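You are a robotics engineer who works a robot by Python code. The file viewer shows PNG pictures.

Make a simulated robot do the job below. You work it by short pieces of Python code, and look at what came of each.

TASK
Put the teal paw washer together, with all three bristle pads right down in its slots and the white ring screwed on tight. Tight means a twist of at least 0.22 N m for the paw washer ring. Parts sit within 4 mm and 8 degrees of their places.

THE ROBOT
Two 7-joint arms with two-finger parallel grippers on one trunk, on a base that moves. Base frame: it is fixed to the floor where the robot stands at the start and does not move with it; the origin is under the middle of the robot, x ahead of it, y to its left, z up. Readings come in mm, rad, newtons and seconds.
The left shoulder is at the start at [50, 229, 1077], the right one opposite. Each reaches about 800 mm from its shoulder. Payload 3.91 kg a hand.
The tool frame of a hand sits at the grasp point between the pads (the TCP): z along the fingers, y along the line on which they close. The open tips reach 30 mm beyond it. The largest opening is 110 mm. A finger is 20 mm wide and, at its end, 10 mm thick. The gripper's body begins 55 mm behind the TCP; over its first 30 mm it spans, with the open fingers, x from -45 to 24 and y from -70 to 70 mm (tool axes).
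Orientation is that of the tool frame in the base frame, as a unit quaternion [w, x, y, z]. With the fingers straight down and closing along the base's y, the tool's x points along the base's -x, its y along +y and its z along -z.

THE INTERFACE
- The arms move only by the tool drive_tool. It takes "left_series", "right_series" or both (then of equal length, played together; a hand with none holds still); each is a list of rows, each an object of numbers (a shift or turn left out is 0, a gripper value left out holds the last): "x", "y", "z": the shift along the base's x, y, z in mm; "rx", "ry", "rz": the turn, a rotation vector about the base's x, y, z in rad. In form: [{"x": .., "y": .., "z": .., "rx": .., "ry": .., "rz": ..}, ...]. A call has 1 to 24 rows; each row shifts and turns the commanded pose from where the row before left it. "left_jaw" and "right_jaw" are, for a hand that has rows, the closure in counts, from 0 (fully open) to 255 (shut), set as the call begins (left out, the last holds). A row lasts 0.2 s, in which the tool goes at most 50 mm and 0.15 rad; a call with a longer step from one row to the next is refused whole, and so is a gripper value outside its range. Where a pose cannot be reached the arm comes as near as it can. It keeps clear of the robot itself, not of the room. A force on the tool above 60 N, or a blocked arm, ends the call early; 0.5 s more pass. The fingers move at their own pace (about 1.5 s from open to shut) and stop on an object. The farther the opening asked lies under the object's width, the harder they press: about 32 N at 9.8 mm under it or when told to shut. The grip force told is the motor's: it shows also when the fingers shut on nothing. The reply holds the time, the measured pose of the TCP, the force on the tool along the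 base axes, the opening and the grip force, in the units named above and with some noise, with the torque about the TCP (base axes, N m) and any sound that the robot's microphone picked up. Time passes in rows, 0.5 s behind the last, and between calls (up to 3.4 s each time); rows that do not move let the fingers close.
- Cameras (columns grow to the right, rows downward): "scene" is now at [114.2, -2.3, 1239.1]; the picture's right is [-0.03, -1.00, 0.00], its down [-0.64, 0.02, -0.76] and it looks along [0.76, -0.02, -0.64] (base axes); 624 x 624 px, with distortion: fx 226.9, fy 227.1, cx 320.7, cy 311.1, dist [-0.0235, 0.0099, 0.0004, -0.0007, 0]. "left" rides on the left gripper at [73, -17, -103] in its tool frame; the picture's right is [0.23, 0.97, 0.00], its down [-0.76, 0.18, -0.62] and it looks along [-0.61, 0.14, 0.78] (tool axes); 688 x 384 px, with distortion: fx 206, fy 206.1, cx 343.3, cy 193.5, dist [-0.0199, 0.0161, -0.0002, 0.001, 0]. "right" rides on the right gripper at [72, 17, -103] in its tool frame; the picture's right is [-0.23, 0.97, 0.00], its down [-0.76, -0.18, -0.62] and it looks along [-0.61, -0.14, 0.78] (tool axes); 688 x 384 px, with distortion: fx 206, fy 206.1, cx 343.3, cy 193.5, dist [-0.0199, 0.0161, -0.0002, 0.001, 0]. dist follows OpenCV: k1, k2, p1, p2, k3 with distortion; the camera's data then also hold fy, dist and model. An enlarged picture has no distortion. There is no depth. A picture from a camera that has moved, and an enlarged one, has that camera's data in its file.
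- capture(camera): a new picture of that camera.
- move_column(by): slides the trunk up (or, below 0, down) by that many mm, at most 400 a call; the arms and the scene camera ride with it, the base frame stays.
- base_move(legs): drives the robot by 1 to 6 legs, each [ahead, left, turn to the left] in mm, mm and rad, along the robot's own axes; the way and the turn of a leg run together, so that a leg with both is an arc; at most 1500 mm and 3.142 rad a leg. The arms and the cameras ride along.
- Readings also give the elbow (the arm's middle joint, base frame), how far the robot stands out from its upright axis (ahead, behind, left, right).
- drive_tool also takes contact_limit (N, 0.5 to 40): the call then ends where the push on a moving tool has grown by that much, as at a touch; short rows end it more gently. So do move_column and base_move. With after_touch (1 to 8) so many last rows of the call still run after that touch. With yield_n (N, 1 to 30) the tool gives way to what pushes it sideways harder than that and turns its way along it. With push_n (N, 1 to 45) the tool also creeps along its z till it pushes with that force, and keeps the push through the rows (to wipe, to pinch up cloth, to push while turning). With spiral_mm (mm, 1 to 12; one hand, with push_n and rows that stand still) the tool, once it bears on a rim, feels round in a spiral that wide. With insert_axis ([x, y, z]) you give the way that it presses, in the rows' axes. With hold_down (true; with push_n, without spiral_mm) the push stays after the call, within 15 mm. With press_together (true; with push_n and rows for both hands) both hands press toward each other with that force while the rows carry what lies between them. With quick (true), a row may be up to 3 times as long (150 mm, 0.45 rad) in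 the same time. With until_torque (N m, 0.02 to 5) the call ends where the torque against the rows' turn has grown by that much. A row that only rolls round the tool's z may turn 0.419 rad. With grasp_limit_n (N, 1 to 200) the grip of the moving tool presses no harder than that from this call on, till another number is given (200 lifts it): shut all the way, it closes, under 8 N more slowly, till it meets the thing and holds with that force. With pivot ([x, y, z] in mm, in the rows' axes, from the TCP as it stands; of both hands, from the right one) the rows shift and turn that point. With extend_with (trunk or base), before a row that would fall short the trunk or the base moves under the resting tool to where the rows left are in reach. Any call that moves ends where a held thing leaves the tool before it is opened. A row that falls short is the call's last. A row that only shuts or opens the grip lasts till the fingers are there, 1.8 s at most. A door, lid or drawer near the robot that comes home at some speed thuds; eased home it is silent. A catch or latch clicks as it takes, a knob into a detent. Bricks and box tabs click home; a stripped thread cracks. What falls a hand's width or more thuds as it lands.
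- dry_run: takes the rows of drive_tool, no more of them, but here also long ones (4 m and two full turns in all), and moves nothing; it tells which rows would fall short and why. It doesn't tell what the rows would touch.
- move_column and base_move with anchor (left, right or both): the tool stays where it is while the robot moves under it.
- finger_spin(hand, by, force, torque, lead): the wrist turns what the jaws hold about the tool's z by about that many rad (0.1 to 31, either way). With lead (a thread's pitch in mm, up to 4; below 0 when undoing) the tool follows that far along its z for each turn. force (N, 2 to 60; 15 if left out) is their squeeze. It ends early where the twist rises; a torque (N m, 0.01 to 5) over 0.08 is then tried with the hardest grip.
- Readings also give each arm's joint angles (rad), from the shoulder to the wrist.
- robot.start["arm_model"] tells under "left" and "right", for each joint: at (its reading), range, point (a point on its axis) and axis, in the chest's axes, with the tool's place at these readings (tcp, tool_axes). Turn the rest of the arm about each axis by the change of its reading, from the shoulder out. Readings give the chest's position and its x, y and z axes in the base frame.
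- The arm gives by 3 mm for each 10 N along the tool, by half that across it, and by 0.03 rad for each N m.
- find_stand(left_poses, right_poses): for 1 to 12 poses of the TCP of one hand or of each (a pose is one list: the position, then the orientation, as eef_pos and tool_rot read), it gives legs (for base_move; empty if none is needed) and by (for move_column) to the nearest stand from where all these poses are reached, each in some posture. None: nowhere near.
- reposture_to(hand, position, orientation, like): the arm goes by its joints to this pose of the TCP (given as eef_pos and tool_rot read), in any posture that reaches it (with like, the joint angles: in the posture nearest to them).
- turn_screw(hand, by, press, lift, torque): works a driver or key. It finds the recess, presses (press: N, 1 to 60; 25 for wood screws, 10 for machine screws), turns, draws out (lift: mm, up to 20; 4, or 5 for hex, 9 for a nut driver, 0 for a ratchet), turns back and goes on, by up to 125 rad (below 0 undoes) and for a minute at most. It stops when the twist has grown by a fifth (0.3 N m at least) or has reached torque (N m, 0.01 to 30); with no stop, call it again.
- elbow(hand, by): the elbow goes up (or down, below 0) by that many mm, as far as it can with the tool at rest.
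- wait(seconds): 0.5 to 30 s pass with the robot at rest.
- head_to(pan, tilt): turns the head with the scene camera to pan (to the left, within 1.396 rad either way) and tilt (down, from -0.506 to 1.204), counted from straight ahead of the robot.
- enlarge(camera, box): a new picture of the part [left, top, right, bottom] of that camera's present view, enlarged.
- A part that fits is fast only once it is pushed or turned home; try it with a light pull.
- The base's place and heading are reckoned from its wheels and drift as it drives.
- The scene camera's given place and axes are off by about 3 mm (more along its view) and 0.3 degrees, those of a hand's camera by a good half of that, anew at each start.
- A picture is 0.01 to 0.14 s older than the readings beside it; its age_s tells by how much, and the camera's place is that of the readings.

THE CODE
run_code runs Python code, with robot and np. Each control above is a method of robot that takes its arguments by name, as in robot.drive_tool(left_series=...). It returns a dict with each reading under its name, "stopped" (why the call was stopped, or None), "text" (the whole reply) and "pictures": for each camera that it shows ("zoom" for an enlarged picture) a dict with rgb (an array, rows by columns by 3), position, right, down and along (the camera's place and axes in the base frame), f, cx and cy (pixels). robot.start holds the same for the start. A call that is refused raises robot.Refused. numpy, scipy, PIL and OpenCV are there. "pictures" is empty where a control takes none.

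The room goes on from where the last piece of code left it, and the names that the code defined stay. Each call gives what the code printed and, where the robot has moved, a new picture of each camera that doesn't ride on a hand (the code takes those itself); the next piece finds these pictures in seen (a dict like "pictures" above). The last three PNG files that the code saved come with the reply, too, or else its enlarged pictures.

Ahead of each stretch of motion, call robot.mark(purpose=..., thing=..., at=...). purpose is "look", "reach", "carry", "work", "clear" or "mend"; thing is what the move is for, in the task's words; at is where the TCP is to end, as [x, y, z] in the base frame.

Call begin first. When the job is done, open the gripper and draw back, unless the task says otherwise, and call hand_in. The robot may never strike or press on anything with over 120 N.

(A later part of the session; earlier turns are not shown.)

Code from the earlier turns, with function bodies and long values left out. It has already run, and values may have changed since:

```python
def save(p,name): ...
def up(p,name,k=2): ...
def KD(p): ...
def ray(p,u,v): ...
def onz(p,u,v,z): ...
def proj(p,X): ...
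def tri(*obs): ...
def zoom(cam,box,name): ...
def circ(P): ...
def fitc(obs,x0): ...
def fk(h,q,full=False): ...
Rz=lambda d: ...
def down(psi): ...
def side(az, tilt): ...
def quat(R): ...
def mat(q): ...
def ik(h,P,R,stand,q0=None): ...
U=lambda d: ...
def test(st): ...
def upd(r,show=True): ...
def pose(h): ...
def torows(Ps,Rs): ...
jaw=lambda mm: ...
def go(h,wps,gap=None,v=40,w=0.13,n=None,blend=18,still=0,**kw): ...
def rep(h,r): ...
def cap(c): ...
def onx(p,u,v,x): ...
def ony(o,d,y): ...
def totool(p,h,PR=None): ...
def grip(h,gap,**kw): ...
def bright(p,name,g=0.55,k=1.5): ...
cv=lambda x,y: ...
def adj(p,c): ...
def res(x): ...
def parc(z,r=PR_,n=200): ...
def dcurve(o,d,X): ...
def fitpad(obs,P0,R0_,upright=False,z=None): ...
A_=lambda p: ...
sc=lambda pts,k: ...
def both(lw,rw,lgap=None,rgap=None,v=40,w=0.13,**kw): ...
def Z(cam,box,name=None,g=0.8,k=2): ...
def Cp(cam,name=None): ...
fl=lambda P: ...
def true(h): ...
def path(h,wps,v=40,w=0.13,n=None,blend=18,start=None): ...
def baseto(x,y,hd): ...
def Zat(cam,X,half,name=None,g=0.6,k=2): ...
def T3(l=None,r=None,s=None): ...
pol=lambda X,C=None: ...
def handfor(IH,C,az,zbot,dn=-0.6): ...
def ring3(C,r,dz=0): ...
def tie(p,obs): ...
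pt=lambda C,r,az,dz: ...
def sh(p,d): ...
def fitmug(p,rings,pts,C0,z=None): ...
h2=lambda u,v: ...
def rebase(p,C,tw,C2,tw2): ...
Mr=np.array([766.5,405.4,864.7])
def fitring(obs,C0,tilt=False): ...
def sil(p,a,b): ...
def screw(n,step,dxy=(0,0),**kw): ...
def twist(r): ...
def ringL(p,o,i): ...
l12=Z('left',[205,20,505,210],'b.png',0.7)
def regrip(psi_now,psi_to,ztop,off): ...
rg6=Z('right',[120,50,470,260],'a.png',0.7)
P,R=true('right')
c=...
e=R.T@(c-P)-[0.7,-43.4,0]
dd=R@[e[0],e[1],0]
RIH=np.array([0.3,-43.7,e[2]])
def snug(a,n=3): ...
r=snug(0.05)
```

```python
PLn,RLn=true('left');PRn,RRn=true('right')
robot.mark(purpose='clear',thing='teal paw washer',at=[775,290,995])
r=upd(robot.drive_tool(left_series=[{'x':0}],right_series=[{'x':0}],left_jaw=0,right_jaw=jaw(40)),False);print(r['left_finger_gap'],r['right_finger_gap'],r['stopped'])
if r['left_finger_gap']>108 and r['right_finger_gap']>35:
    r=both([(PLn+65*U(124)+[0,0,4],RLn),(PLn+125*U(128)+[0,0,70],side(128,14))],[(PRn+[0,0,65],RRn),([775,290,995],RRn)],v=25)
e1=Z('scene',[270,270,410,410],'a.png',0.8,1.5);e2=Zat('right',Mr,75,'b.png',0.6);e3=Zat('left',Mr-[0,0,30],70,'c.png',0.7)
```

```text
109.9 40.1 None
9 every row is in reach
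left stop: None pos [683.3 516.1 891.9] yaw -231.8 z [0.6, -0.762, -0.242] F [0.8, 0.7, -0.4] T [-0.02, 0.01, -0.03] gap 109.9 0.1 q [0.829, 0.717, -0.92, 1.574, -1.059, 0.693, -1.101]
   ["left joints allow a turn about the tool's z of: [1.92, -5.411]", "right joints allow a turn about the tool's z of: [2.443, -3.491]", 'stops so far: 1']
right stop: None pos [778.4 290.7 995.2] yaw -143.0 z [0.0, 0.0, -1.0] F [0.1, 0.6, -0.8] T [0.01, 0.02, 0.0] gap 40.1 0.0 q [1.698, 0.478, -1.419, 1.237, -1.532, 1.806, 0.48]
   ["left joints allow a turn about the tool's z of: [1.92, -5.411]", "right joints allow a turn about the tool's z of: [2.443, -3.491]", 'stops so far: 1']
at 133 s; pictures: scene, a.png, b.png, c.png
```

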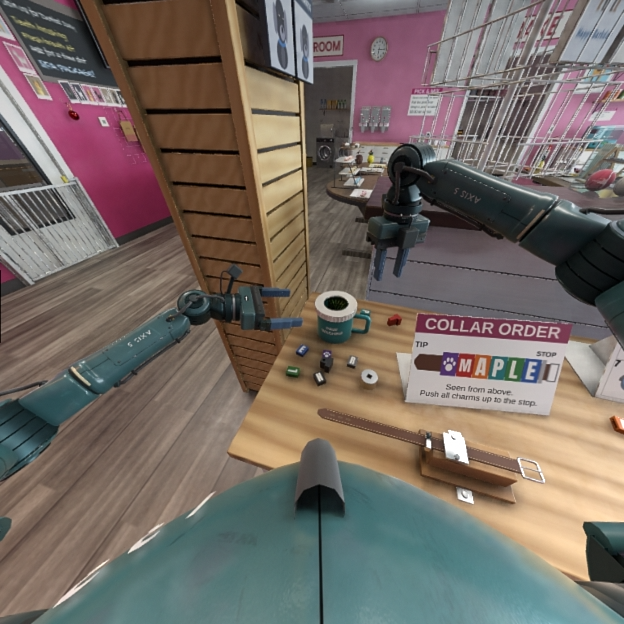

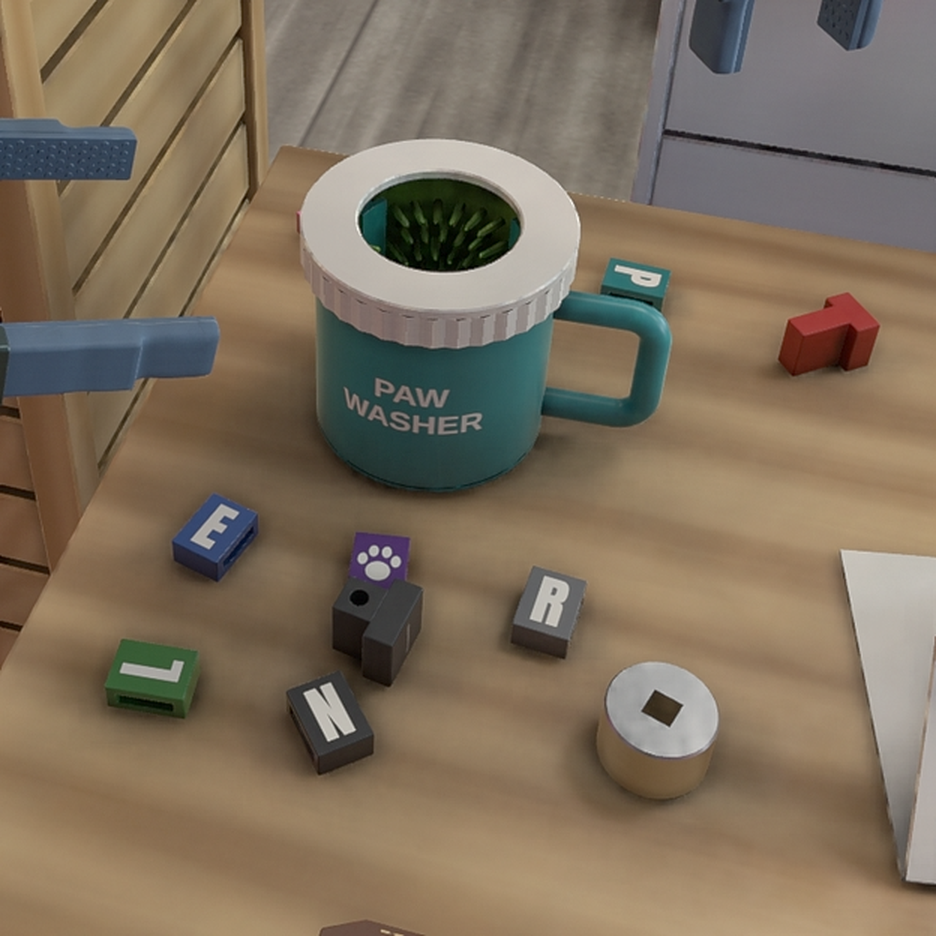

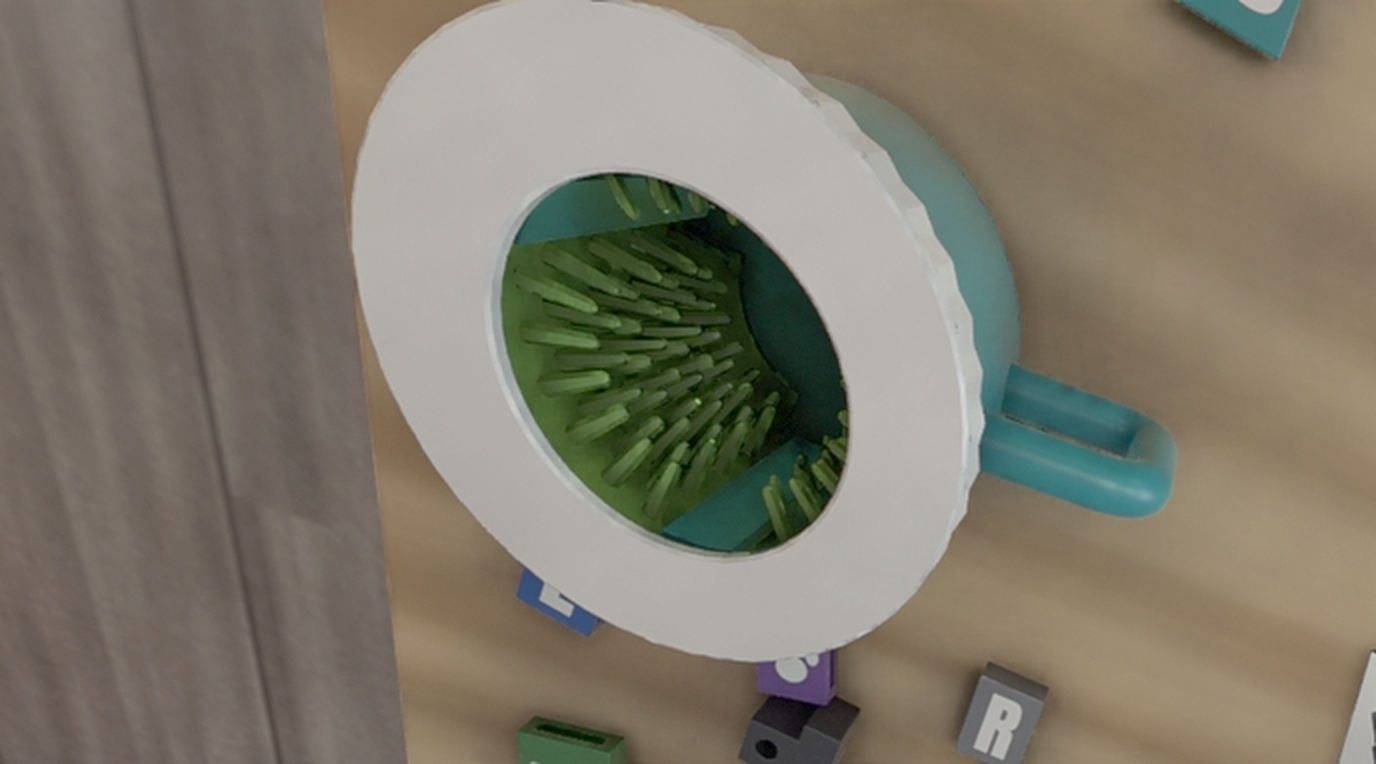

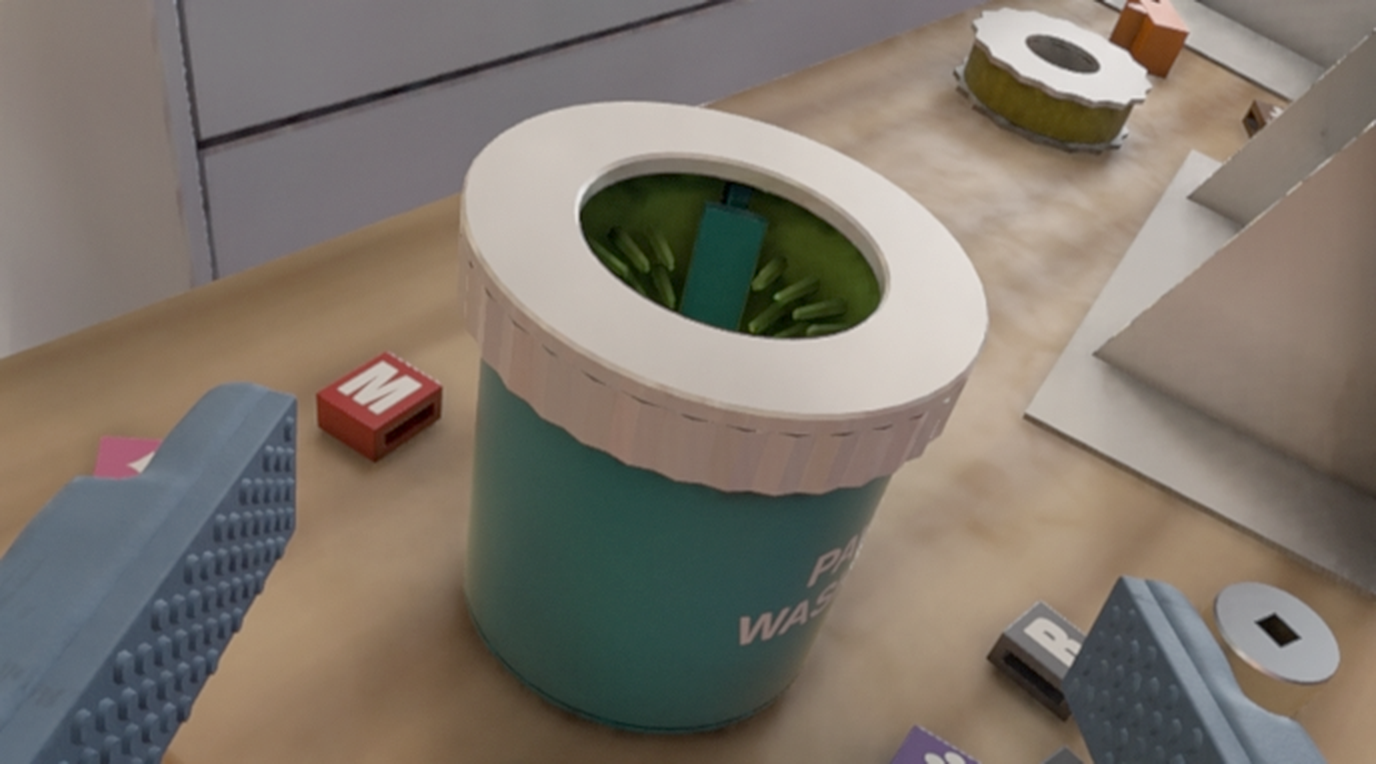

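Request:
hand_in()

```text
Handed in.
```

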